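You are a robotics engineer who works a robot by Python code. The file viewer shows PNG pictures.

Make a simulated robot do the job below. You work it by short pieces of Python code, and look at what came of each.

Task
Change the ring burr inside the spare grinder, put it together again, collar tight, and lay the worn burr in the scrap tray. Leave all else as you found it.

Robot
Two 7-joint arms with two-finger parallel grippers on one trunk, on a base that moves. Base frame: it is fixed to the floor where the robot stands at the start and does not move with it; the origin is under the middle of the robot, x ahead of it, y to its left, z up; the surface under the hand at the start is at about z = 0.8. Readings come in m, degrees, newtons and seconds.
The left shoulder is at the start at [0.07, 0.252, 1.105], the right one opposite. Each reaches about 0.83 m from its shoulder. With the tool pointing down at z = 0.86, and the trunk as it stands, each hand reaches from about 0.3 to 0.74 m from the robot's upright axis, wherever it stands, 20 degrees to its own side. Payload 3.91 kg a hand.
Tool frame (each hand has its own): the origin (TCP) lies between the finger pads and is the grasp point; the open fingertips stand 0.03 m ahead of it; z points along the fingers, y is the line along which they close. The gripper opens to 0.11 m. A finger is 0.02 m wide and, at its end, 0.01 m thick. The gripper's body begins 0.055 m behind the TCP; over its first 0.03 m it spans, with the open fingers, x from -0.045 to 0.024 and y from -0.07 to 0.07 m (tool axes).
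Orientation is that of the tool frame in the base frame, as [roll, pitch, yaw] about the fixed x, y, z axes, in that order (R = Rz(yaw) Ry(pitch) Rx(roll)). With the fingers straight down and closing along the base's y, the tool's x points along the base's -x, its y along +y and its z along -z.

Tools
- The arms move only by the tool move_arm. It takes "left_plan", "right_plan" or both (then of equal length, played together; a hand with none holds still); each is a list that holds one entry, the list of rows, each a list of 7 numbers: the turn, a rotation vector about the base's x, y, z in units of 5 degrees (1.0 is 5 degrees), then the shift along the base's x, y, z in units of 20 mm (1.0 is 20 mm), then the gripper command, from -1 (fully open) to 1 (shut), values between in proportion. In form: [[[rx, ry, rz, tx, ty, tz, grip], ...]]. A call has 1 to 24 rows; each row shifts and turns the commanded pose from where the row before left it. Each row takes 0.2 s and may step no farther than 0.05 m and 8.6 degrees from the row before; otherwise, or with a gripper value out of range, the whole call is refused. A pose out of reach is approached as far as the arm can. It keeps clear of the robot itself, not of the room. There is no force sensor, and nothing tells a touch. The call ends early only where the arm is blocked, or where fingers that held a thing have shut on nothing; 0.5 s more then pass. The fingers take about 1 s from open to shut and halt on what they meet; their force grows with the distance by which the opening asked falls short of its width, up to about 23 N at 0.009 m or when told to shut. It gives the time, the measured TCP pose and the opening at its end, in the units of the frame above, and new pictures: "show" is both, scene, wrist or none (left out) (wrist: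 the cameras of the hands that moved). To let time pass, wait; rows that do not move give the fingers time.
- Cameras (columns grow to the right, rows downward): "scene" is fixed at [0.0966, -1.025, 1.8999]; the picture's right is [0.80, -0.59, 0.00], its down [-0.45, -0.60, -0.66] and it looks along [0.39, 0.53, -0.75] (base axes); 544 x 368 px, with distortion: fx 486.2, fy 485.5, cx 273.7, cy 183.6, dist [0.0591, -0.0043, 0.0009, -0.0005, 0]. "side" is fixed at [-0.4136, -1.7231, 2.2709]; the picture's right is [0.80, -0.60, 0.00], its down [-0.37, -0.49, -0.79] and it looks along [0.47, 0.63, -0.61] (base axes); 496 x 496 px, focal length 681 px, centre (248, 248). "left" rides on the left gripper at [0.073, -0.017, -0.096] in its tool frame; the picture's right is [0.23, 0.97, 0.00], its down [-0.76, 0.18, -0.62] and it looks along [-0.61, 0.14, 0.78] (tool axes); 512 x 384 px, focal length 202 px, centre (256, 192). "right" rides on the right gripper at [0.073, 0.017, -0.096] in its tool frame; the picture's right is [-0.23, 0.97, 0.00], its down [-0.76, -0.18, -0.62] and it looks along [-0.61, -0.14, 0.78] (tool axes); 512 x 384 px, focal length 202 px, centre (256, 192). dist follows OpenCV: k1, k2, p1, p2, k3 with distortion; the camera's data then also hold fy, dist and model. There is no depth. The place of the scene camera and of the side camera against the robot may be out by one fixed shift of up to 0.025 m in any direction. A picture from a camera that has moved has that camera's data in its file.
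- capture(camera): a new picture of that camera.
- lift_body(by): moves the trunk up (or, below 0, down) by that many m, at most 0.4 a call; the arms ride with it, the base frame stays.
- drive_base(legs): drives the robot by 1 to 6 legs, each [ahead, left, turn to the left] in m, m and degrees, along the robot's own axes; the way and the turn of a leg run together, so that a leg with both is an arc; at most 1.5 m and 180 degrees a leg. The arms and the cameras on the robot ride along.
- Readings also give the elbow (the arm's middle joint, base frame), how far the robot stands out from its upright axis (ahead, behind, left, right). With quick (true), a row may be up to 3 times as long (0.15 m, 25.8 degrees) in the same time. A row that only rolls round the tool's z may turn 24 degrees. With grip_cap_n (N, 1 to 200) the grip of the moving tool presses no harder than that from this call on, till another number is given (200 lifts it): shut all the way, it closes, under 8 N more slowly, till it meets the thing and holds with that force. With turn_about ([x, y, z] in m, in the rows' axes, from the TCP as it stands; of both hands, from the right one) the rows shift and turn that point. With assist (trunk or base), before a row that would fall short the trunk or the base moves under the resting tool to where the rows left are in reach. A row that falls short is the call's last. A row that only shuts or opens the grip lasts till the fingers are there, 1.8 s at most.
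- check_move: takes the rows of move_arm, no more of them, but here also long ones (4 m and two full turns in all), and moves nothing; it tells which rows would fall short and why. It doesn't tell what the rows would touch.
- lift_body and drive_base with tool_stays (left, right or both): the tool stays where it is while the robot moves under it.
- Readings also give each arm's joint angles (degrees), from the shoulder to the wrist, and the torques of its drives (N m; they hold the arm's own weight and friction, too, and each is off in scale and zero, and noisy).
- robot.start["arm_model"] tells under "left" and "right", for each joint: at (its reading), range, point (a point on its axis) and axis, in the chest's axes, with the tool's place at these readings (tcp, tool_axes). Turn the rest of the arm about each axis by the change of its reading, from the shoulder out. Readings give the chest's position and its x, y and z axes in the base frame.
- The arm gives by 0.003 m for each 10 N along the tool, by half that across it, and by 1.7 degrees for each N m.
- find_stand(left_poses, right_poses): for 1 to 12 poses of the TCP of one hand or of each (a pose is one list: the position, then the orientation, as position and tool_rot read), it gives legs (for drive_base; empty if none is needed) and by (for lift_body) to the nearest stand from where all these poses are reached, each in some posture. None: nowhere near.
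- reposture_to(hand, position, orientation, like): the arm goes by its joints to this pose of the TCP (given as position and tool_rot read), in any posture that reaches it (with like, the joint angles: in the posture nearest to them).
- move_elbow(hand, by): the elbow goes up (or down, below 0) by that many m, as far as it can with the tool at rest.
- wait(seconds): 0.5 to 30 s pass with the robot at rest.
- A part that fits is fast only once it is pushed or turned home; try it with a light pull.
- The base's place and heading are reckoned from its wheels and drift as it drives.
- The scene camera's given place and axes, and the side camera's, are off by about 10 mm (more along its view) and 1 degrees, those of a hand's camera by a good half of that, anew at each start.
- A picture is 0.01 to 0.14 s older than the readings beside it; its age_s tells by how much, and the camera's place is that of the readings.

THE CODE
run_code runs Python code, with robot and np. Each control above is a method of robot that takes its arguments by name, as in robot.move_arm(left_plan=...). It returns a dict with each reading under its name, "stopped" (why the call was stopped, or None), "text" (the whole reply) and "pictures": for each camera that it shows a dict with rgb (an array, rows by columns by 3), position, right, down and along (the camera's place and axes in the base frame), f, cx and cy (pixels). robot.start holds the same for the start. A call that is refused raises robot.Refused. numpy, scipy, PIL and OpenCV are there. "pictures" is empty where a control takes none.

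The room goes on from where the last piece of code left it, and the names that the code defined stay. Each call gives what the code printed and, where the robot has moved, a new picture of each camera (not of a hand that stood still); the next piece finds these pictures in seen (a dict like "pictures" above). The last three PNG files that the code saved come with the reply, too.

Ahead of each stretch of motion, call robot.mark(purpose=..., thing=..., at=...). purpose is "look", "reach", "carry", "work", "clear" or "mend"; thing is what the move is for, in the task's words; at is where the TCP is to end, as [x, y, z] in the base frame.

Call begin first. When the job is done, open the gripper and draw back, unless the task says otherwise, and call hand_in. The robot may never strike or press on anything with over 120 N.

Request:
begin()

```text
The code runs in /workdir/runs/start0.
time_s: 0.0
left_position: [0.3591, -0.0668, 1.1829]
left_tool_rot: [-179.9, 0.0, 179.9]
left_opening: 0.1099
left_joint angles: [141.5, -2.2, -65.4, 86.6, -67.4, 113.3, -81.6]
left_joint torques: [18.93, 3.22, 8.0, -1.65, 0.16, -0.11, 0.04]
left_elbow: [0.3708, 0.2127, 1.2391]
right_position: [0.358, -0.4248, 1.145]
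right_tool_rot: [-180.0, 0.2, 180.0]
right_opening: 0.1099
right_joint angles: [33.9, 115.6, 20.3, 112.5, 123.7, -101.0, 29.5]
right_joint torques: [6.61, 11.25, 6.91, -3.53, 0.0, -0.04, 0.0]
right_elbow: [0.0872, -0.5467, 1.2583]
trunk travel left (down, up): [-0.369, 0.145]
robot x, y, heading: [-0.0027, 0.002, 0.0]
stands out: [0.444, 0.301, 0.314, 0.626]
chest position: [0.0533, 0.0004, 1.1148]
chest axes: [[0.8713, 0.0, -0.4908], [0.0, 1.0, 0.0], [0.4908, 0.0, 0.8713]]
at 0 s; pictures: scene, right, left, side
```

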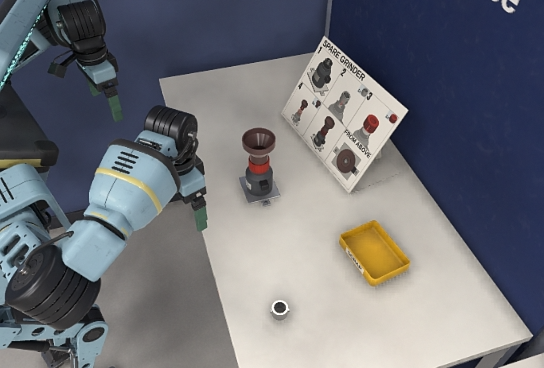

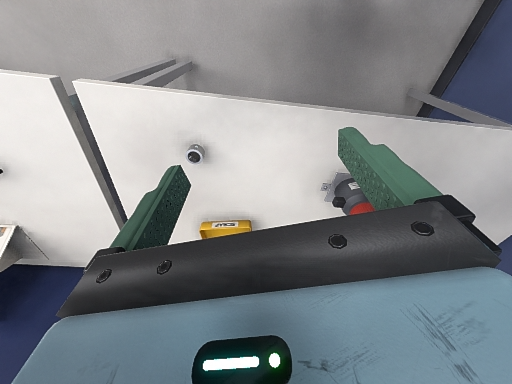

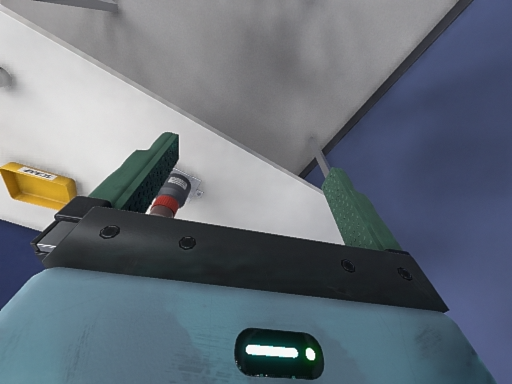

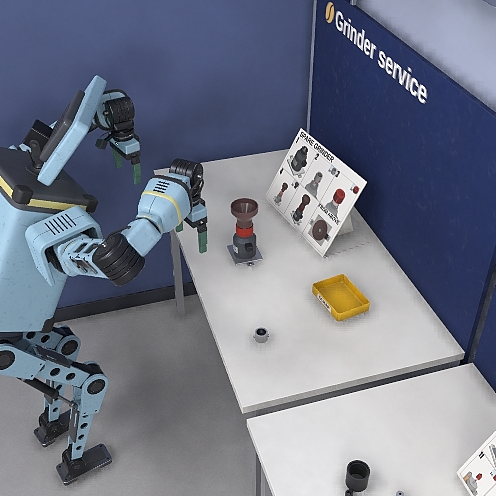

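```python
from PIL import Image
import cv2
print(robot.start.keys())
print(robot.start['text'])
print(robot.start['arm_model'])
def crop(p, box, s, name):
    im=Image.fromarray(p['rgb'] if isinstance(p,dict) else p).crop(box)
    im=im.resize((int(im.width*s),int(im.height*s)),Image.LANCZOS); im.save(name)
P=robot.start['pictures']
for k,v in P.items(): print(k,{a:b for a,b in v.items() if a!='rgb'})
crop(P['scene'],(270,25,420,200),6,'a.png')
crop(P['side'],(255,120,375,265),7,'b.png')
crop(P['scene'],(220,115,300,215),9,'c.png')
```

```text
dict_keys(['stopped', 'text', 'time_s', 'left_position', 'left_tool_rot', 'left_opening', 'left_joint angles', 'left_joint torques', 'left_elbow', 'right_position', 'right_tool_rot', 'right_opening', 'right_joint angles', 'right_joint torques', 'right_elbow', 'trunk travel left (down, up)', 'robot x, y, heading', 'stands out', 'chest position', 'chest axes', 'pictures', 'arm_model'])
time_s: 0.0
left_position: [0.3591, -0.0668, 1.1829]
left_tool_rot: [-179.9, 0.0, 179.9]
left_opening: 0.1099
left_joint angles: [141.5, -2.2, -65.4, 86.6, -67.4, 113.3, -81.6]
left_joint torques: [18.93, 3.22, 8.0, -1.65, 0.16, -0.11, 0.04]
left_elbow: [0.3708, 0.2127, 1.2391]
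right_position: [0.358, -0.4248, 1.145]
right_tool_rot: [-180.0, 0.2, 180.0]
right_opening: 0.1099
right_joint angles: [33.9, 115.6, 20.3, 112.5, 123.7, -101.0, 29.5]
right_joint torques: [6.61, 11.25, 6.91, -3.53, 0.0, -0.04, 0.0]
right_elbow: [0.0872, -0.5467, 1.2583]
trunk travel left (down, up): [-0.369, 0.145]
robot x, y, heading: [-0.0027, 0.002, 0.0]
stands out: [0.444, 0.301, 0.314, 0.626]
chest position: [0.0533, 0.0004, 1.1148]
chest axes: [[0.8713, 0.0, -0.4908], [0.0, 1.0, 0.0], [0.4908, 0.0, 0.8713]]
{'left': {'at': [141.51, -2.2, -65.36, 86.55, -67.4, 113.26, -81.64], 'range': [[-66.0, 170.0], [-23.0, 147.0], [-147.0, 147.0], [2.0, 144.0], [-164.0, 164.0], [-115.0, 115.0], [-172.0, 172.0]], 'point': [[0.02, 0.182, 0.0], [0.02, 0.252, 0.0], [0.0821, 0.2482, 0.0781], [0.2166, 0.212, 0.2672], [0.2053, 0.1231, 0.3177], [0.1406, -0.0667, 0.3759], [0.1676, -0.0668, 0.328]], 'axis': [[0.0, -1.0, 0.0], [-0.7827, 0.0, 0.6224], [-0.622, 0.0383, -0.7821], [0.7014, -0.4166, -0.5783], [0.31, 0.9089, -0.2789], [0.8621, -0.145, 0.4856], [-0.4908, 0.0003, 0.8713]], 'slides': [False, False, False, False, False, False, False], 'tcp': [0.2338, -0.0668, 0.2104], 'tool_axes': [[-0.8713, -0.0004, -0.4908], [-0.0002, 1.0, -0.0005], [0.4908, -0.0003, -0.8713]]}, 'right': {'at': [33.89, 115.57, 20.27, 112.5, 123.66, -100.95, 29.46], 'range': [[-66.0, 170.0], [-23.0, 147.0], [-147.0, 147.0], [2.0, 144.0], [-164.0, 164.0], [-115.0, 115.0], [-172.0, 172.0]], 'point': [[0.02, -0.182, 0.0], [0.02, -0.252, 0.0], [-0.004, -0.3421, 0.0358], [-0.042, -0.5477, 0.1427], [0.0223, -0.5235, 0.2192], [0.1582, -0.4225, 0.3416], [0.1852, -0.4225, 0.2937]], 'axis': [[0.0, -1.0, 0.0], [-0.8301, 0.0, -0.5576], [-0.2407, -0.902, 0.3584], [-0.7593, 0.405, 0.5093], [0.6506, 0.4833, 0.5858], [0.4284, -0.8705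, 0.2424], [0.492, -0.0003, -0.8706]], 'slides': [False, False, False, False, False, False, False], 'tcp': [0.2517, -0.4226, 0.1762], 'tool_axes': [[-0.8706, -0.0004, -0.492], [-0.0002, 1.0, -0.0005], [0.492, -0.0003, -0.8706]]}}
scene {'position': array([ 0.0966, -1.025 ,  1.8999]), 'right': array([ 0.8043, -0.5943,  0.    ]), 'down': array([-0.4465, -0.6044, -0.6598]), 'along': array([ 0.3921,  0.5307, -0.7514]), 'f': 486.2, 'cx': 273.7, 'cy': 183.6, 'fy': 485.5, 'dist': array([ 0.0591, -0.0043,  0.0009, -0.0005,  0.    ]), 'model': 'radial', 'age_s': 0.07}
right {'position': array([ 0.2854, -0.4062,  1.241 ]), 'right': array([ 2.272e-01,  9.738e-01, -1.000e-04]), 'down': array([ 0.7606, -0.1774,  0.6244]), 'along': array([ 0.608 , -0.142 , -0.7811]), 'f': 201.8, 'cx': 256.0, 'cy': 192.0, 'age_s': 0.033}
left {'position': array([ 0.2868, -0.0841,  1.2782]), 'right': array([-0.2273,  0.9739, -0.0014]), 'down': array([0.7603, 0.1784, 0.6246]), 'along': array([ 0.6085,  0.1409, -0.7809]), 'f': 201.8, 'cx': 256.0, 'cy': 192.0, 'age_s': 0.022}
side {'position': array([-0.4136, -1.7231,  2.2709]), 'right': array([ 0.8007, -0.5991,  0.    ]), 'down': array([-0.3672, -0.4908, -0.7901]), 'along': array([ 0.4733,  0.6326, -0.613 ]), 'f': 681.4, 'cx': 248.0, 'cy': 248.0, 'age_s': 0.049}
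at 0 s; pictures: a.png, b.png, c.png
```

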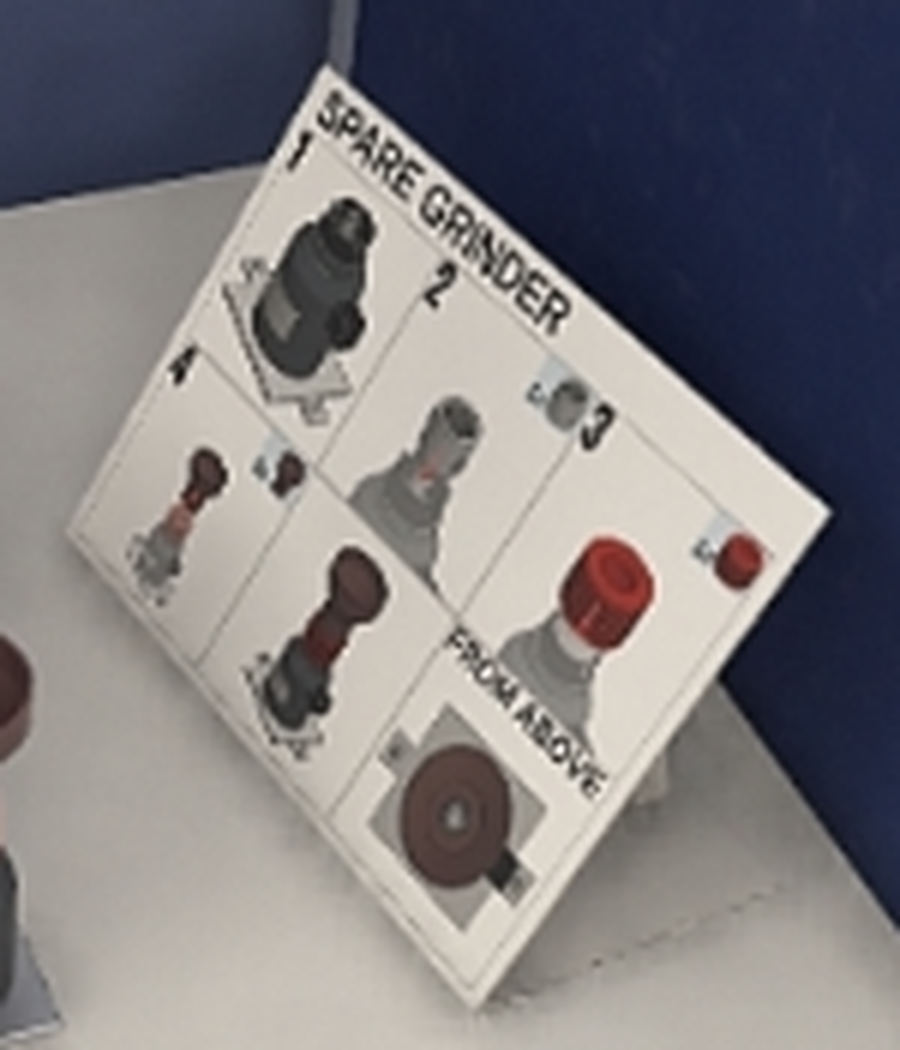

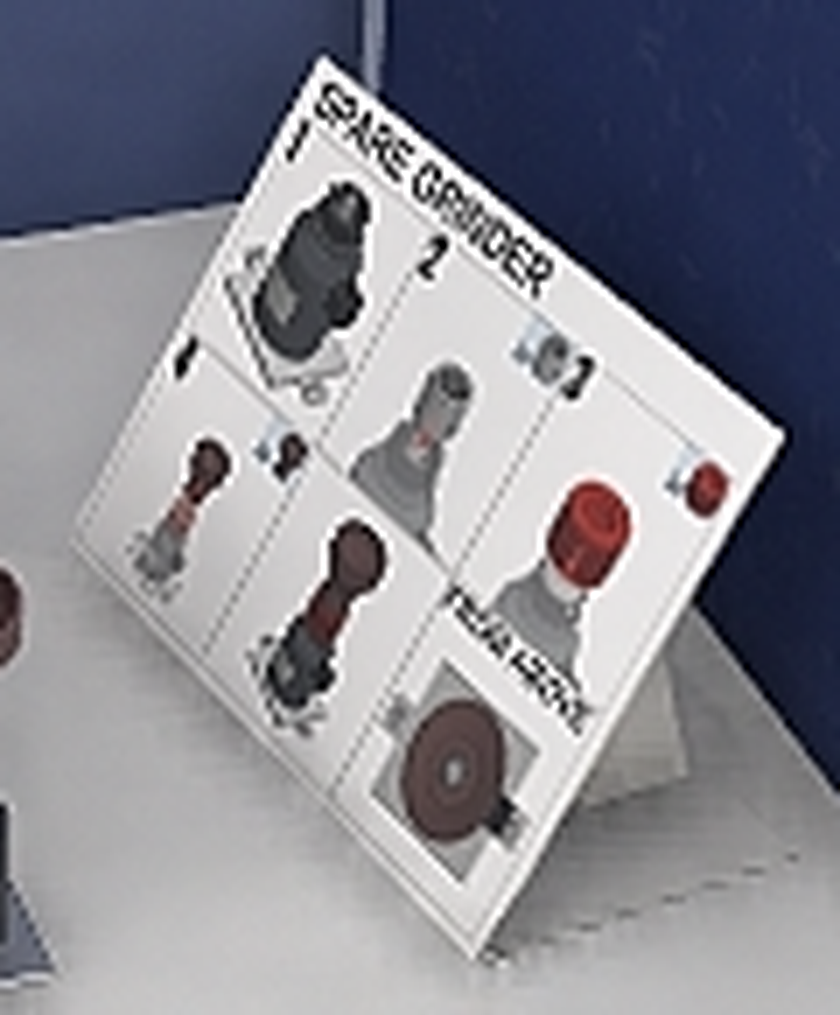

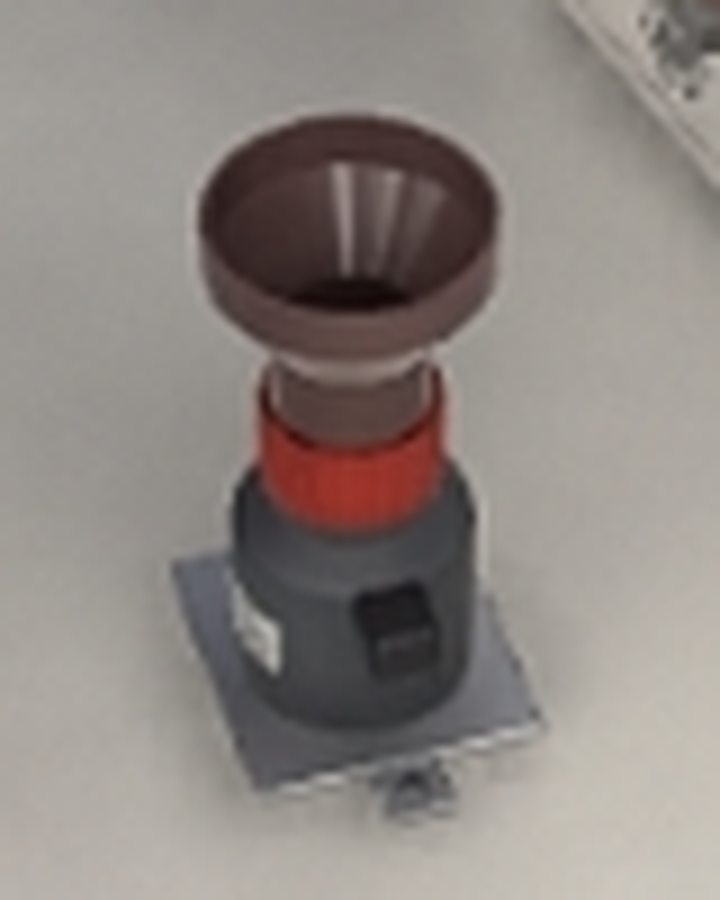

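```python
def avgcap(cam,n=6):
    ims=[]
    for i in range(n):
        r=robot.capture(camera=cam); p=r['pictures'][cam]; ims.append(p['rgb'].astype(float))
    q=dict(p); q['rgb']=np.clip(np.mean(ims,0),0,255).astype(np.uint8); q['sd']=np.std(ims,0).mean()
    return q
S=avgcap('scene',3); D=avgcap('side',3); print(S['sd'],D['sd'])
def rect(p,pts,w,h):
    M=cv2.getPerspectiveTransform(np.float32(pts),np.float32([[0,0],[w,0],[w,h],[0,h]]))
    return cv2.warpPerspective(p['rgb'],M,(w,h),flags=cv2.INTER_LANCZOS4)
pts=np.array([[325,62],[832,512],[476,1012],[65,535]])/6+[270,25]-0.5
Image.fromarray(rect(S,pts,1200,900)).save('a.png')
crop(D,(215,185,285,280),10,'b.png')
ims=[Image.fromarray(S['rgb']).crop((260,290,300,330)).resize((480,480),Image.LANCZOS),Image.fromarray(D['rgb']).crop((242,316,282,356)).resize((480,480),Image.LANCZOS),Image.fromarray(P['right']['rgb']).crop((175,135,215,175)).resize((480,480),Image.LANCZOS)]
Image.fromarray(np.hstack([np.array(i) for i in ims])).save('c.png')
```

```text
0.5368982947681449 0.5421256293801002
at 0 s; pictures: a.png, b.png, c.png
```

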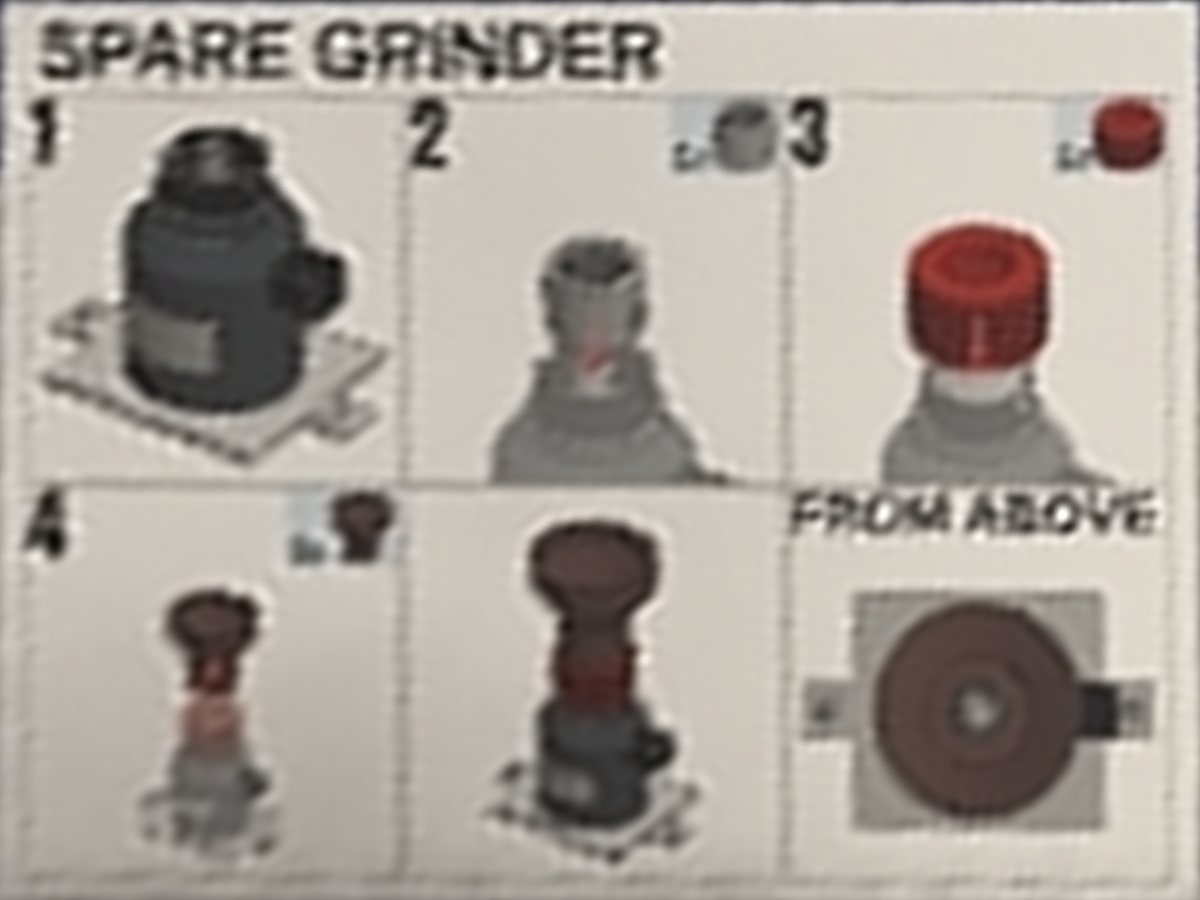

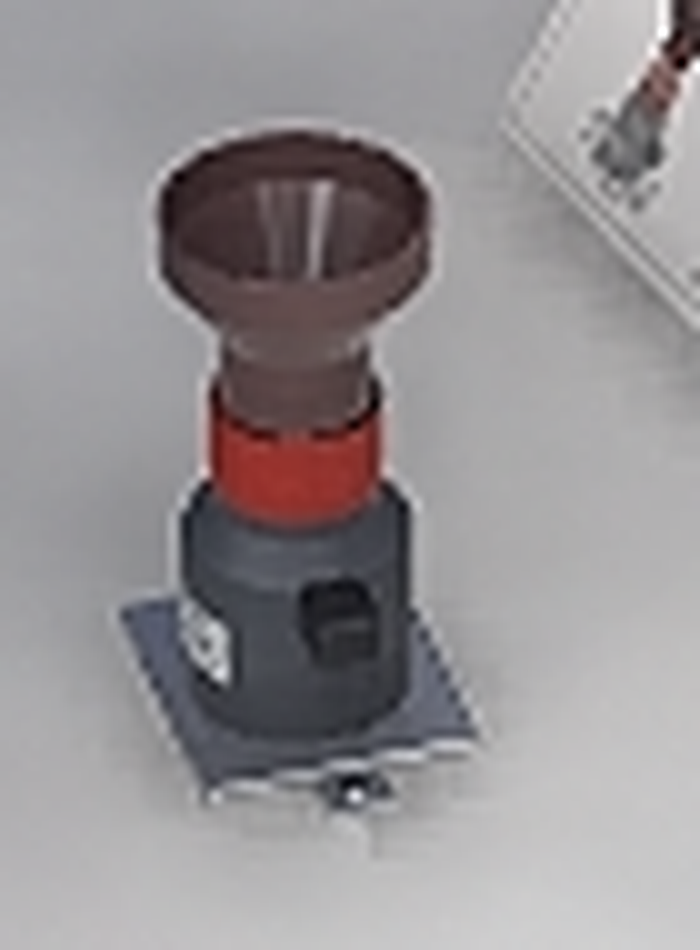

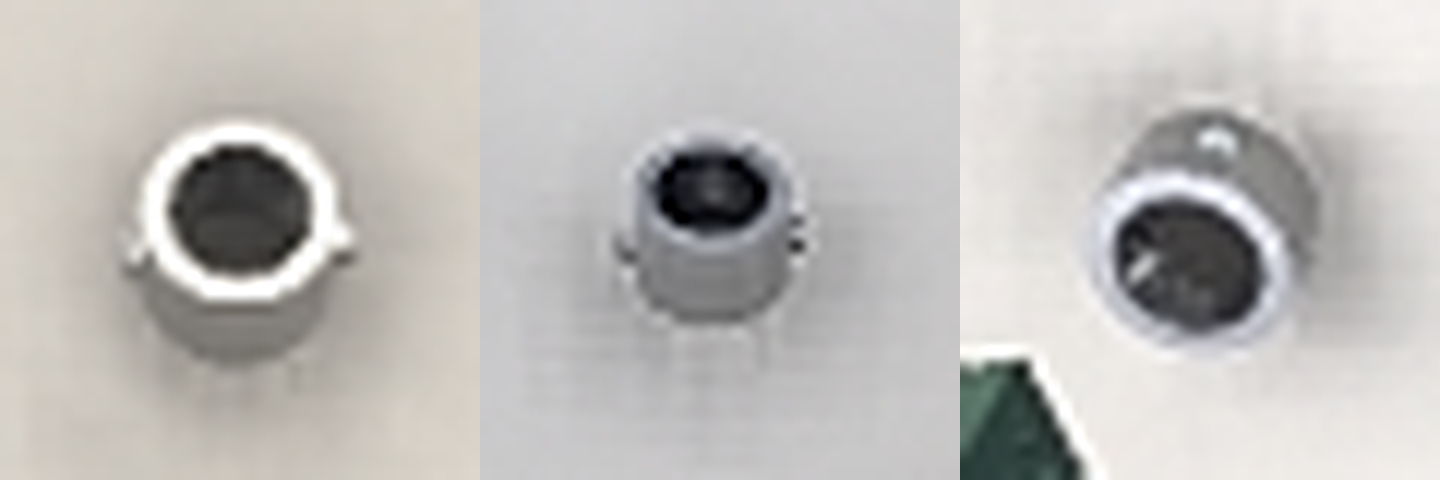

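```python
from scipy.spatial.transform import Rotation as Rot
def ray(p,u,v):
    f=p['f']; fy=p.get('fy',f)
    if 'dist' in p:
        K=np.array([[f,0,p['cx']],[0,fy,p['cy']],[0,0,1]])
        x,y=cv2.undistortPoints(np.array([[[u,v]]],float),K,np.array(p['dist'],float))[0,0]
    else: x,y=(u-p['cx'])/f,(v-p['cy'])/fy
    d=np.array(p['along'])+x*np.array(p['right'])+y*np.array(p['down'])
    return np.array(p['position'],float),d/np.linalg.norm(d)
def onz(p,u,v,z):
    o,d=ray(p,u,v); return o+d*(z-o[2])/d[2]
def proj(p,X):
    X=np.atleast_2d(X)-p['position']
    z=X@p['along']; x=X@p['right']/z; y=X@p['down']/z
    if 'dist' in p:
        k1,k2,p1,p2,k3=p['dist']; r2=x*x+y*y; k=1+k1*r2+k2*r2**2
        x,y=x*k+2*p1*x*y+p2*(r2+2*x*x), y*k+p1*(r2+2*y*y)+2*p2*x*y
    return np.stack([p['cx']+p['f']*x,p['cy']+p.get('fy',p['f'])*y],1)
def tri(obs):
    A=np.zeros((3,3));b=np.zeros(3)
    rs=[ray(*o) for o in obs]
    for o,d in rs:
        M=np.eye(3)-np.outer(d,d);A+=M;b+=M@o
    X=np.linalg.solve(A,b)
    return X,[np.linalg.norm(np.cross(X-o,d)) for o,d in rs]
np.set_printoptions(precision=4,suppress=True)
R0=P['right'];L0=P['left']
print('burr top',tri([(S,260+240/12,290+210/12),(D,242+232/12,316+192/12),(R0,175+228/12,135+262/12)]))
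print('hopper top',tri([(S,220+350/9,115+228/9),(D,215+295/10,185+212/10)]))
for z in (0.78,0.8,0.82):
    print(z,'plate corners',[onz(S,220+a/9,115+b/9,z) for a,b in [(172,562),(255,792),(545,722)]],[onz(D,215+a/10,185+b/10,z) for a,b in [(118,605),(203,787),(478,735)]])
crop(R0,(305,160,395,225),12,'a.png')
crop(L0,(135,160,225,225),12,'b.png')
crop(D,(320,410,496,496),6,'c.png')
```

```text
burr top (array([ 0.4583, -0.5954,  0.8407]), [np.float64(0.02725472003006815), np.float64(0.019046448440107142), np.float64(0.010468626444942505)])
hopper top (array([ 0.5457, -0.3933,  1.1567]), [np.float64(0.018681914092153723), np.float64(0.018681914092153966)])
0.78 plate corners [array([ 0.6099, -0.1499,  0.78  ]), array([ 0.5751, -0.251 ,  0.78  ]), array([ 0.6699, -0.2837,  0.78  ])] [array([ 0.6854, -0.1273,  0.78  ]), array([ 0.6491, -0.2292,  0.78  ]), array([ 0.7431, -0.2636,  0.78  ])]
0.8 plate corners [array([ 0.6007, -0.1655,  0.8   ]), array([ 0.5666, -0.2648,  0.8   ]), array([ 0.6597, -0.2969,  0.8   ])] [array([ 0.6707, -0.1487,  0.8   ]), array([ 0.6348, -0.2493,  0.8   ]), array([ 0.7276, -0.2831,  0.8   ])]
0.82 plate corners [array([ 0.5916, -0.1811,  0.82  ]), array([ 0.558 , -0.2786,  0.82  ]), array([ 0.6494, -0.3101,  0.82  ])] [array([ 0.6559, -0.1701,  0.82  ]), array([ 0.6206, -0.2693,  0.82  ]), array([ 0.7121, -0.3027,  0.82  ])]
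at 0 s; pictures: a.png, b.png, c.png
```

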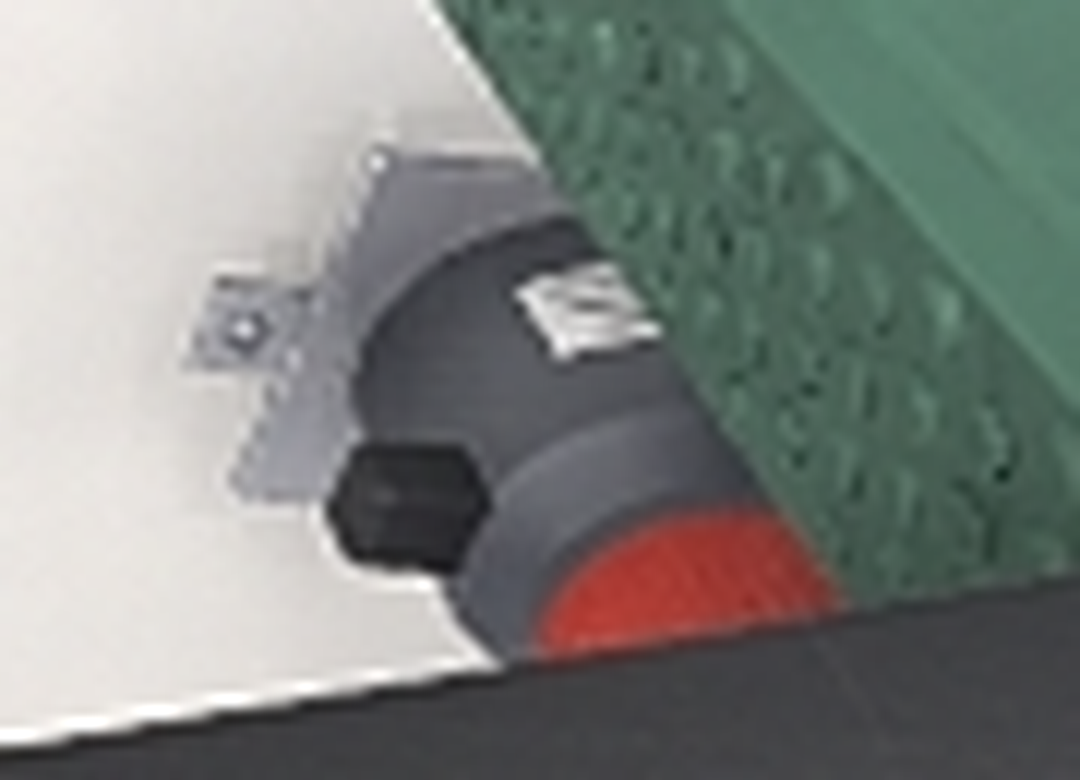

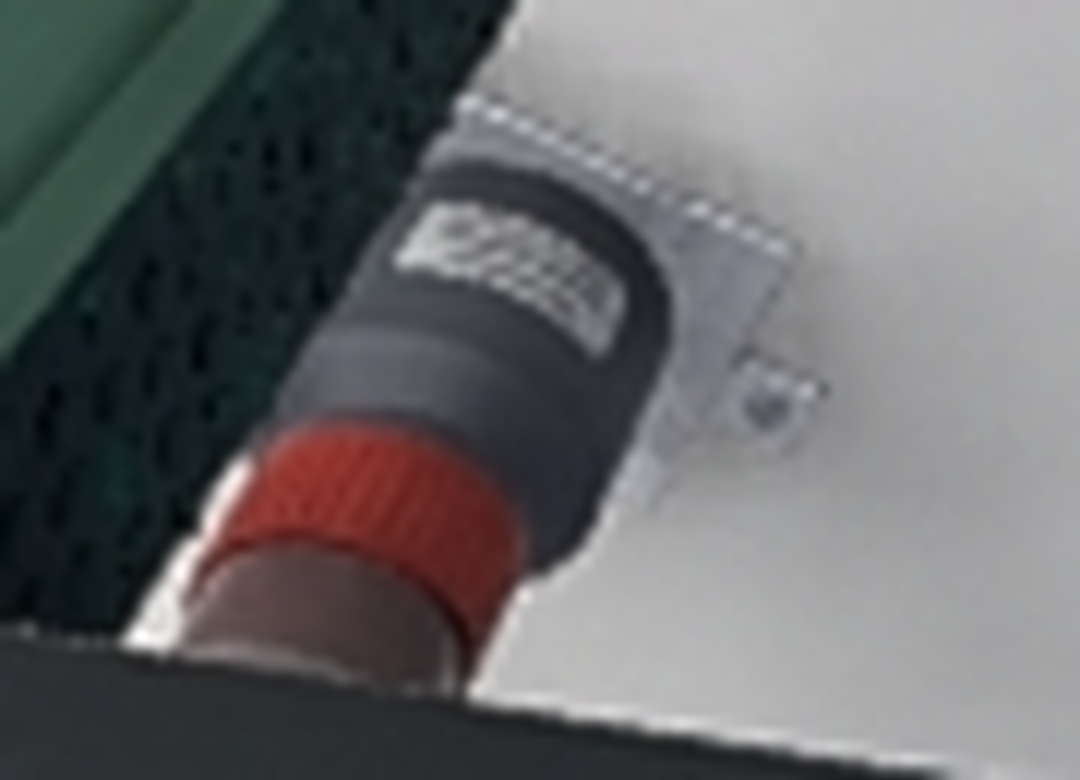

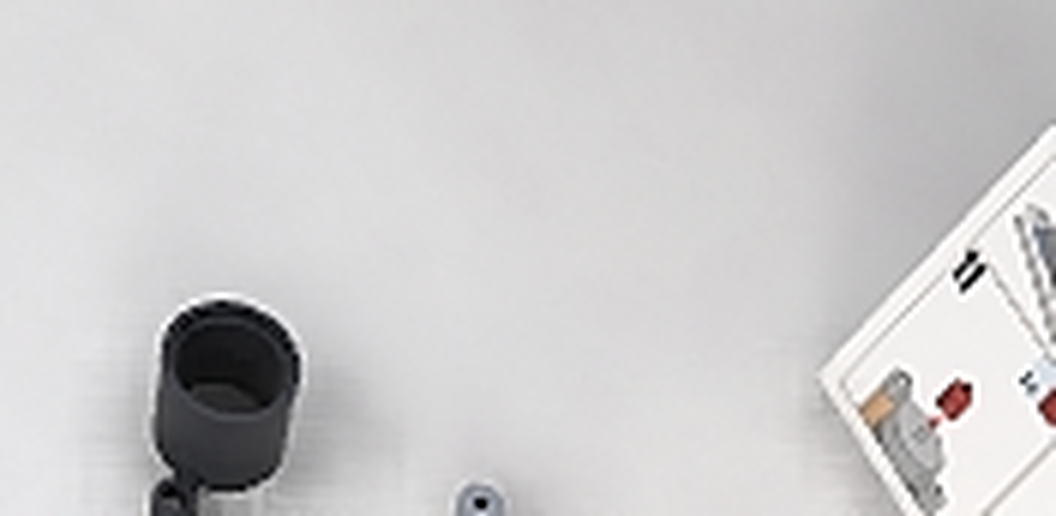

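```python
from PIL import ImageDraw
def gcrop(p,box,s,step=10,pts=None,lines=None):
    rgb=p['rgb'] if isinstance(p,dict) else p
    im=Image.fromarray(rgb).crop(box); im=im.resize((im.width*s,im.height*s),Image.BICUBIC)
    d=ImageDraw.Draw(im)
    T=lambda u,v:((u-box[0]+.5)*s,(v-box[1]+.5)*s)
    if step:
        us=[u for u in range(box[0],box[2]) if u%step==0]; vs=[v for v in range(box[1],box[3]) if v%step==0]
        for u in us:
            x=T(u,0)[0]; d.line([(x,0),(x,8)],fill=(255,0,255)); d.text((x+2,8),str(u),fill=(255,0,255))
        for v in vs:
            y=T(0,v)[1]; d.line([(0,y),(8,y)],fill=(255,0,255)); d.text((10,y-5),str(v),fill=(255,0,255))
        for u in us:
            for v in vs:
                x,y=T(u,v); d.rectangle([x-.5,y-.5,x+.5,y+.5],fill=(255,0,255))
    if pts is not None:
        for u,v in pts:
            x,y=T(u,v); d.ellipse([x-1.5,y-1.5,x+1.5,y+1.5],fill=(0,255,0))
    if lines is not None:
        for L in lines: d.line([T(*q) for q in L],fill=(0,255,255))
    return im
def tile(ims,name,cols=None):
    cols=cols or len(ims); w=max(i.width for i in ims);h=max(i.height for i in ims)
    o=Image.new('RGB',(w*cols,h*((len(ims)+cols-1)//cols)))
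    for k,i in enumerate(ims): o.paste(i,(w*(k%cols),h*(k//cols)))
    o.save(name)
def around(p,u,v,r=20,s=9,**k): return gcrop(p,(int(u)-r,int(v)-r,int(u)+r,int(v)+r),s,**k)
tile([around(S,*q) for q in [(108,103),(200,218),(160,78),(527,338),(352,238),(378,225),(402,264),(374,282),(246,190),(270,196),(259,142),(280,309)]],'a.png',4)
tile([around(D,*q) for q in [(130,168),(192,236),(243,408),(462,354),(318,286),(344,276),(366,302),(338,314),(236,254),(252,258),(244,210),(261,334)]],'b.png',4)
tile([around(R0,*q) for q in [(178,175),(347,140),(75,82),(205,225),(245,225),(333,184),(195,155),(53,78)]]+[around(L0,*q) for q in [(170,143),(335,178),(15,170),(68,185)]],'c.png',4)
```

```text
at 0 s; pictures: a.png, b.png, c.png
```

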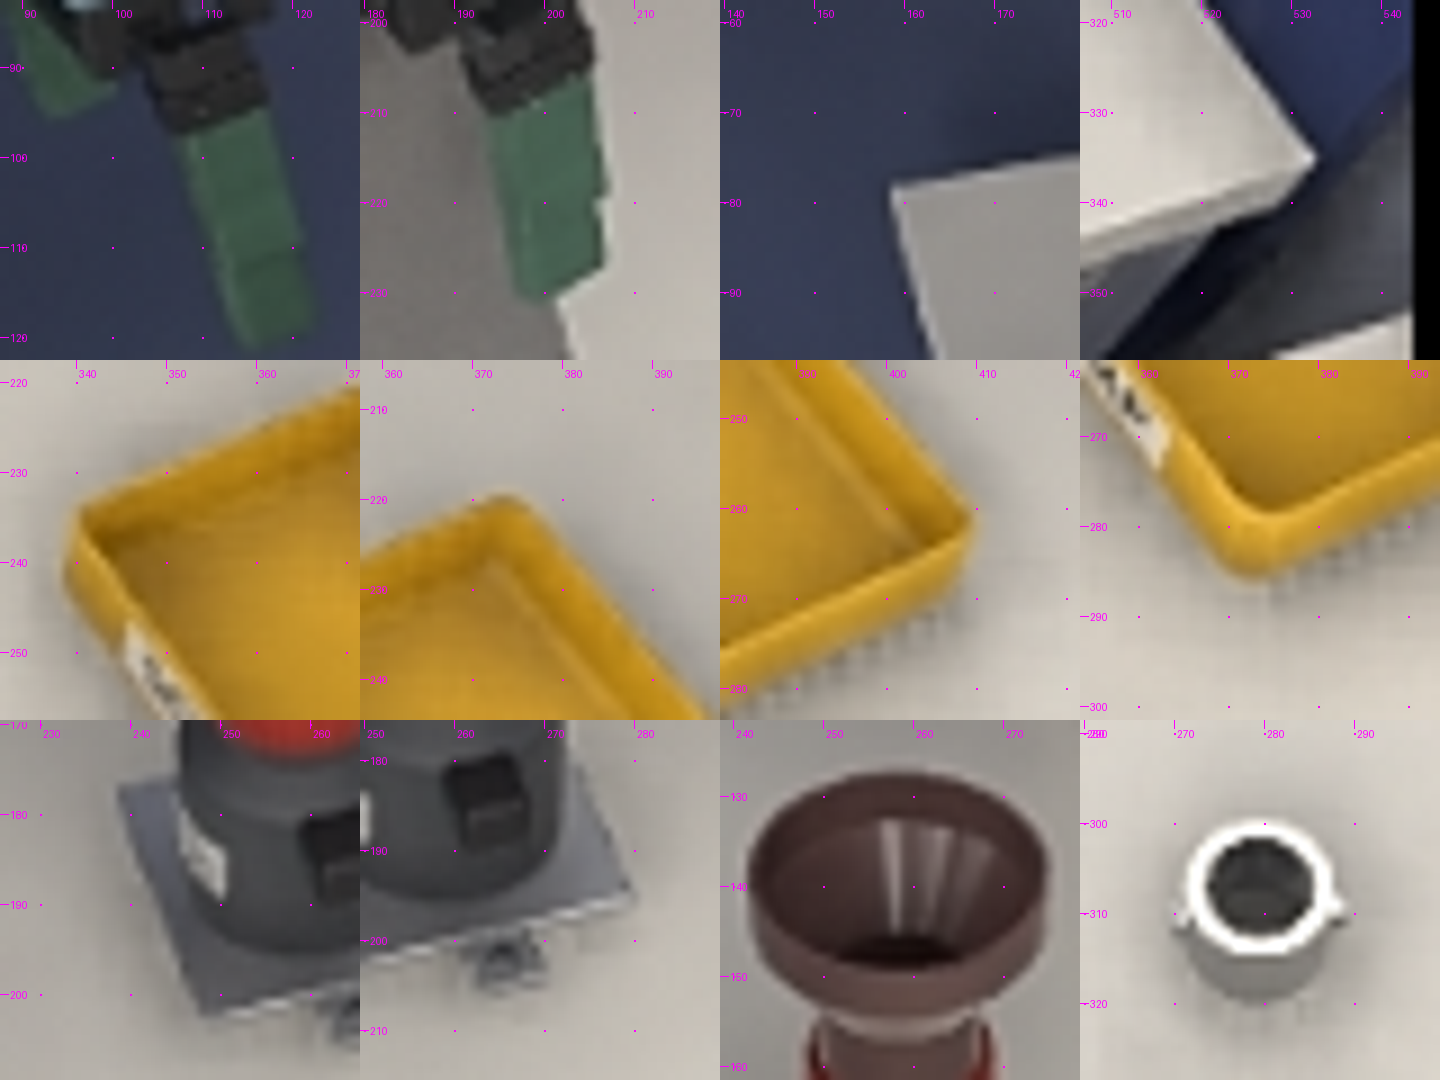

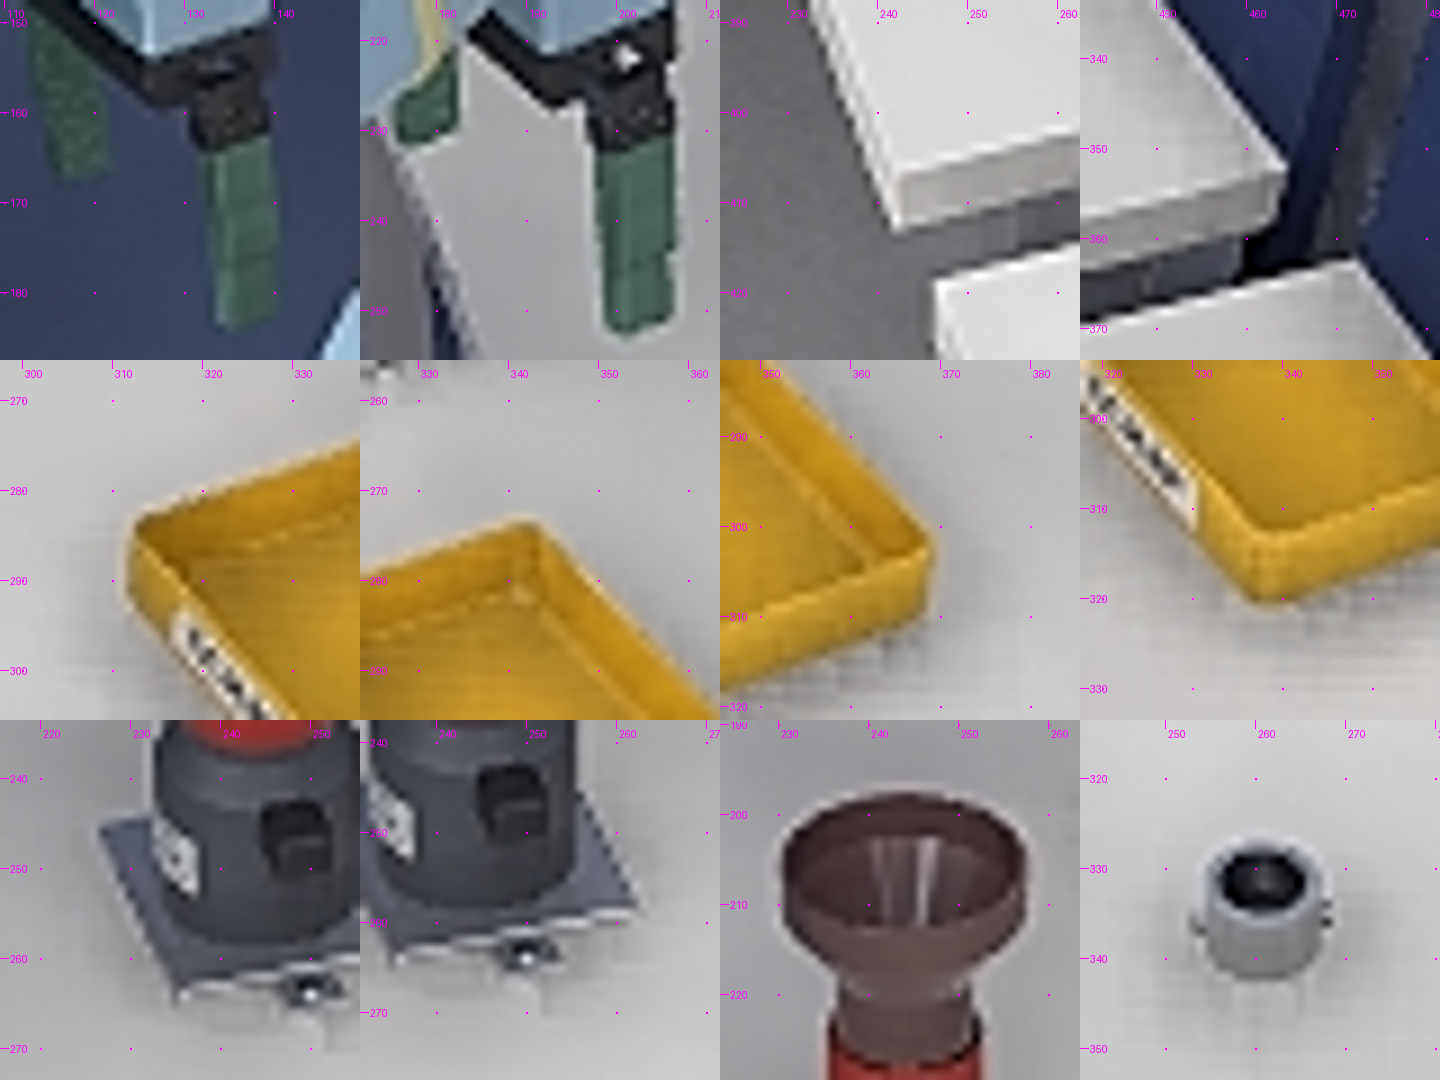

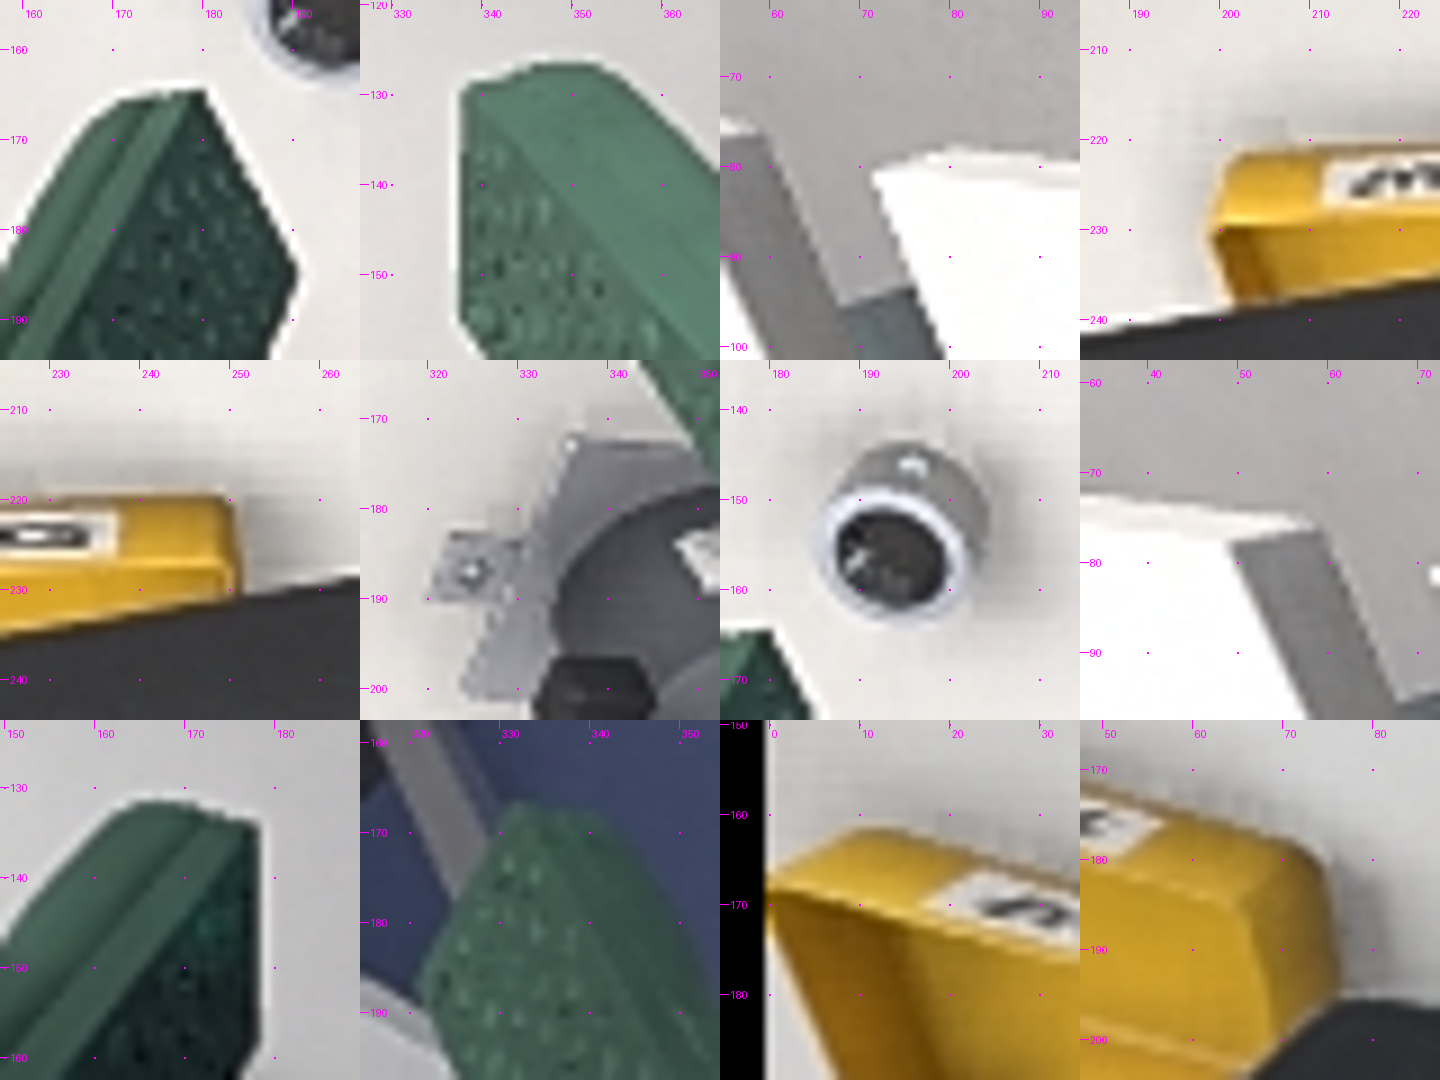

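```python
from scipy.optimize import least_squares
def Rm(e): return Rot.from_euler('xyz',e,degrees=True).as_matrix()
def pose(r,h): return np.array(r[h+'_position'],float),Rm(r[h+'_tool_rot'])
CORR={k:np.zeros(6) for k in ('scene','side','left','right')}
def fix(p,cam,c=None):
    c=CORR[cam] if c is None else c
    A=np.stack([p['right'],p['down'],p['along']],1)
    U,_,Vt=np.linalg.svd(A);A=U@Vt
    B=A@Rot.from_rotvec(c[:3]).as_matrix()
    q=dict(p);q['position']=np.array(p['position'])+A@c[3:];q['right'],q['down'],q['along']=B.T
    return q
st=robot.start
def tp(r,h,v):
    p,R=pose(r,h);return p+R@np.array(v)
OBS=[] # cam,pic,name or xyz,uv,sigma
def add(cam,pic,d,s=0.5):
    for k,uv in d: OBS.append((cam,pic,k,np.array(uv,float),s))
add('scene',S,[(tp(st,'left',[0,-.062,.03]),(118.5,119.5)),(tp(st,'left',[0,.055,.03]),(96.8,94.3)),(tp(st,'right',[0,-.062,.03]),(202.3,229.2))],1)
add('side',D,[(tp(st,'left',[0,-.062,.03]),(137.3,183.7)),(tp(st,'left',[0,.055,.03]),(119,167)),(tp(st,'right',[0,-.062,.03]),(202.8,252)),(tp(st,'right',[0,.055,.03]),(179.3,231))],1)
add('scene',S,[('T_l',(158.5,78.2)),('T_fr',(532.8,335)),('A',(238.3,177)),('B',(248,202)),('C',(279.8,194.8)),('hop',(258.3,138.2)),('burr',(279.5,307)),('bolt',(265.5,202))])
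add('side',D,[('T_r',(242.3,406.8)),('T_fr',(464.5,352)),('T_2',(246.3,419)),('A',(226.3,245.3)),('B',(235,263.5)),('C',(262.3,258.2)),('hop',(244,205.2)),('burr',(260.8,331.5)),('bolt',(250,263))])
add('right',R0,[('T_r',(71.3,80.8)),('T_2',(48.8,77.7)),('B',(335.5,173.2)),('C',(323.5,201)),('bolt',(324.8,187)),('burr',(193.5,156.4))])
add('left',L0,[('A',(200.8,180.3)),('B',(173,167.8))])
for h,pic,uvs in (('right',R0,[(180.3,164.5),(190.5,185),(337.7,129.3),(337.7,155)]),('left',L0,[(178.3,134),(178.3,158.5),(331.5,166.5),(321,187)])):
    X=[tp(st,h,v) for v in ([.01,-.055,.03],[-.01,-.055,.03],[.01,.055,.03],[-.01,.055,.03])]
    print(h,proj(pic,np.array(X)),uvs)
    add(h,pic,list(zip(X,uvs)),2.5)
PTS={}
def BA(extra=None):
    names=sorted({o[2] for o in OBS if isinstance(o[2],str)})
    for n in names:
        if n not in PTS:
            o=[o for o in OBS if isinstance(o[2],str) and o[2]==n][0]; PTS[n]=onz(o[1],*o[3],0.8)
    cams=list(CORR)
    def un(x): return {c:x[6*i:6*i+6] for i,c in enumerate(cams)},{n:x[24+3*i:27+3*i] for i,n in enumerate(names)}
    def res(x):
        C,X=un(x);r=[]
        for cam,pic,k,uv,s in OBS:
            r+=list((proj(fix(pic,cam,C[cam]),X[k] if isinstance(k,str) else k)[0]-uv)/s)
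        for c in cams:
            h=c in('left','right')
            r+=list(C[c][:3]/np.radians(.6 if h else 1))+list(C[c][3:]/(.005 if h else .018))
        T=[n for n in names if n.startswith('T_')]
        r+=[(X[n][2]-X[T[0]][2])/.001 for n in T[1:]]
        r+=[(X[n][2]-X['A'][2])/.0005 for n in 'BC']
        r+=list((X['hop'][:2]-(X['A']+X['C'])[:2]/2)/.001)
        if extra: r+=extra(X)
        return np.array(r)
    x0=np.concatenate([CORR[c] for c in cams]+[PTS[n] for n in names])
    s=least_squares(res,x0,x_scale=0.01)
    C,X=un(s.x);CORR.update(C);PTS.update(X)
    sd=np.sqrt(np.diag(np.linalg.pinv(s.jac.T@s.jac)));Cs,Xs=un(sd)
    print('cost',s.cost,len(s.fun)-len(x0))
    for c in cams: print(c,np.degrees(C[c][:3]),C[c][3:],'sd',np.degrees(Cs[c][:3]),Cs[c][3:])
    for n in names: print(n,X[n],Xs[n])
    return s
s=BA()
```

```text
right [[177.1962 167.3673]
 [188.9536 188.5877]
 [332.3352 134.4704]
 [332.2858 160.7757]] [(180.3, 164.5), (190.5, 185), (337.7, 129.3), (337.7, 155)]
left [[177.4619 133.7074]
 [177.6807 160.2141]
 [333.8783 167.1457]
 [322.0503 188.4408]] [(178.3, 134), (178.3, 158.5), (331.5, 166.5), (321, 187)]
cost 43.32688298028101 57
scene [0.4345 1.7606 0.0898] [ 0.0037 -0.0082 -0.0015] sd [0.3302 0.2954 0.2364] [0.006  0.0066 0.006 ]
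side [-0.8752 -0.1249 -0.0859] [ 0.0071 -0.0164 -0.025 ] sd [0.3104 0.2658 0.2234] [0.0094 0.011  0.0124]
left [ 0.8543 -0.6534  0.218 ] [ 0.0023  0.0032 -0.0039] sd [0.3349 0.4873 0.4511] [0.0017 0.0014 0.0022]
right [0.3558 1.1448 0.326 ] [-0.0055  0.0038  0.0009] sd [0.3128 0.3323 0.2796] [0.0014 0.0013 0.002 ]
A [ 0.6578 -0.167   0.7873] [0.0037 0.0036 0.0052]
B [ 0.629  -0.257   0.7867] [0.0035 0.0032 0.0052]
C [ 0.7201 -0.2939  0.7873] [0.0042 0.0034 0.0052]
T_2 [ 0.2679 -0.8117  0.79  ] [0.0028 0.0037 0.0038]
T_fr [ 0.9327 -1.0053  0.7901] [0.0064 0.0055 0.0039]
T_l [0.7086 0.429  0.79  ] [0.0058 0.0092 0.0039]
T_r [ 0.2822 -0.7734  0.7902] [0.0027 0.0034 0.0038]
bolt [ 0.6708 -0.2882  0.784 ] [0.0044 0.0037 0.0061]
burr [ 0.4797 -0.5971  0.8179] [0.0024 0.0025 0.0036]
hop [ 0.6886 -0.2302  0.9889] [0.0038 0.0035 0.0042]
at 0 s; pictures: none, as the robot has not moved
```

```python
def circ(c,r,z,n=48):
    a=np.linspace(0,2*np.pi,n+1);return np.stack([c[0]+r*np.cos(a),c[1]+r*np.sin(a),np.full(n+1,z)],1)
G=PTS['hop'][:2].copy()
prof=[(.046,.989),(.046,.971),(.0245,.942),(.0245,.916),(.029,.916),(.029,.882),(.040,.862),(.040,.787)]
ims=[]
for cam,pic,box,sc in (('scene',S,(230,120,290,210),9),('side',D,(214,185,274,275),9),('left',L0,(140,150,210,240),9)):
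    q=fix(pic,cam); ims.append(gcrop(pic,box,sc,step=0,pts=np.vstack([proj(q,circ(G,r,z,24)) for r,z in prof])))
tile(ims,'a.png')
Sf=fix(S,'scene');Df=fix(D,'side')
print('tray',[tri([(Sf,*a),(Df,*b)])[0] for a,b in (((340,234.5),(312,283)),((374,219.5),(342.5,273.3)),((410,261),(369.5,302.5)),((374,280),(338,313.5)))])
print('tray',[onz(Sf,*a,.818) for a in ((340,234.5),(374,219.5),(410,261),(374,280))])
print('card',[tri([(Sf,*a),(Df,*(np.array(b)/7+[254.5,119.5]))])[0] for a,b in zip(pts,[(320,55),(787,432),(478,962),(70,538)])])
print('card foot',onz(Sf,*pts[2],.787),onz(Sf,*pts[3],.787))
dn=[180,0,180]
print(robot.find_stand(left_poses=[[.688,-.23,.99]+dn,[.688,-.23,1.07]+dn],right_poses=[[.688,-.23,.92]+dn,[.688,-.23,1.0]+dn,[.48,-.597,.83]+dn,[.75,-.6,.83]+dn])['text'])
for o,r in zip(OBS,s.fun[:2*len(OBS)].reshape(-1,2)): 
    if np.abs(r).max()>1.5: print(o[0],o[2],r*o[4])
```

```text
tray [array([ 0.7405, -0.5314,  0.829 ]), array([ 0.8616, -0.5454,  0.8172]), array([ 0.8395, -0.6976,  0.8126]), array([ 0.7131, -0.6859,  0.8281])]
tray [array([ 0.7471, -0.5264,  0.818 ]), array([ 0.8599, -0.5456,  0.818 ]), array([ 0.8367, -0.6993,  0.818 ]), array([ 0.7193, -0.6829,  0.818 ])]
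card [array([1.1253, 0.0005, 1.0371]), array([ 1.0484, -0.4343,  1.0499]), array([ 0.8947, -0.4138,  0.7849]), array([ 0.9506, -0.0063,  0.7945])]
card foot [ 0.8927 -0.4148  0.787 ] [0.9548 0.0012 0.787 ]
legs: [[0.3, -0.15, 0.0]]
by: 0.1
scene A [0.3768 1.7232]
scene B [ 0.0852 -1.0034]
side A [0.2972 1.0833]
side B [-0.1629 -0.8702]
right B [0.8819 0.1443]
left A [1.7534 0.6699]
left B [-1.6994 -0.8501]
at 0 s; pictures: scene, side, a.png
```

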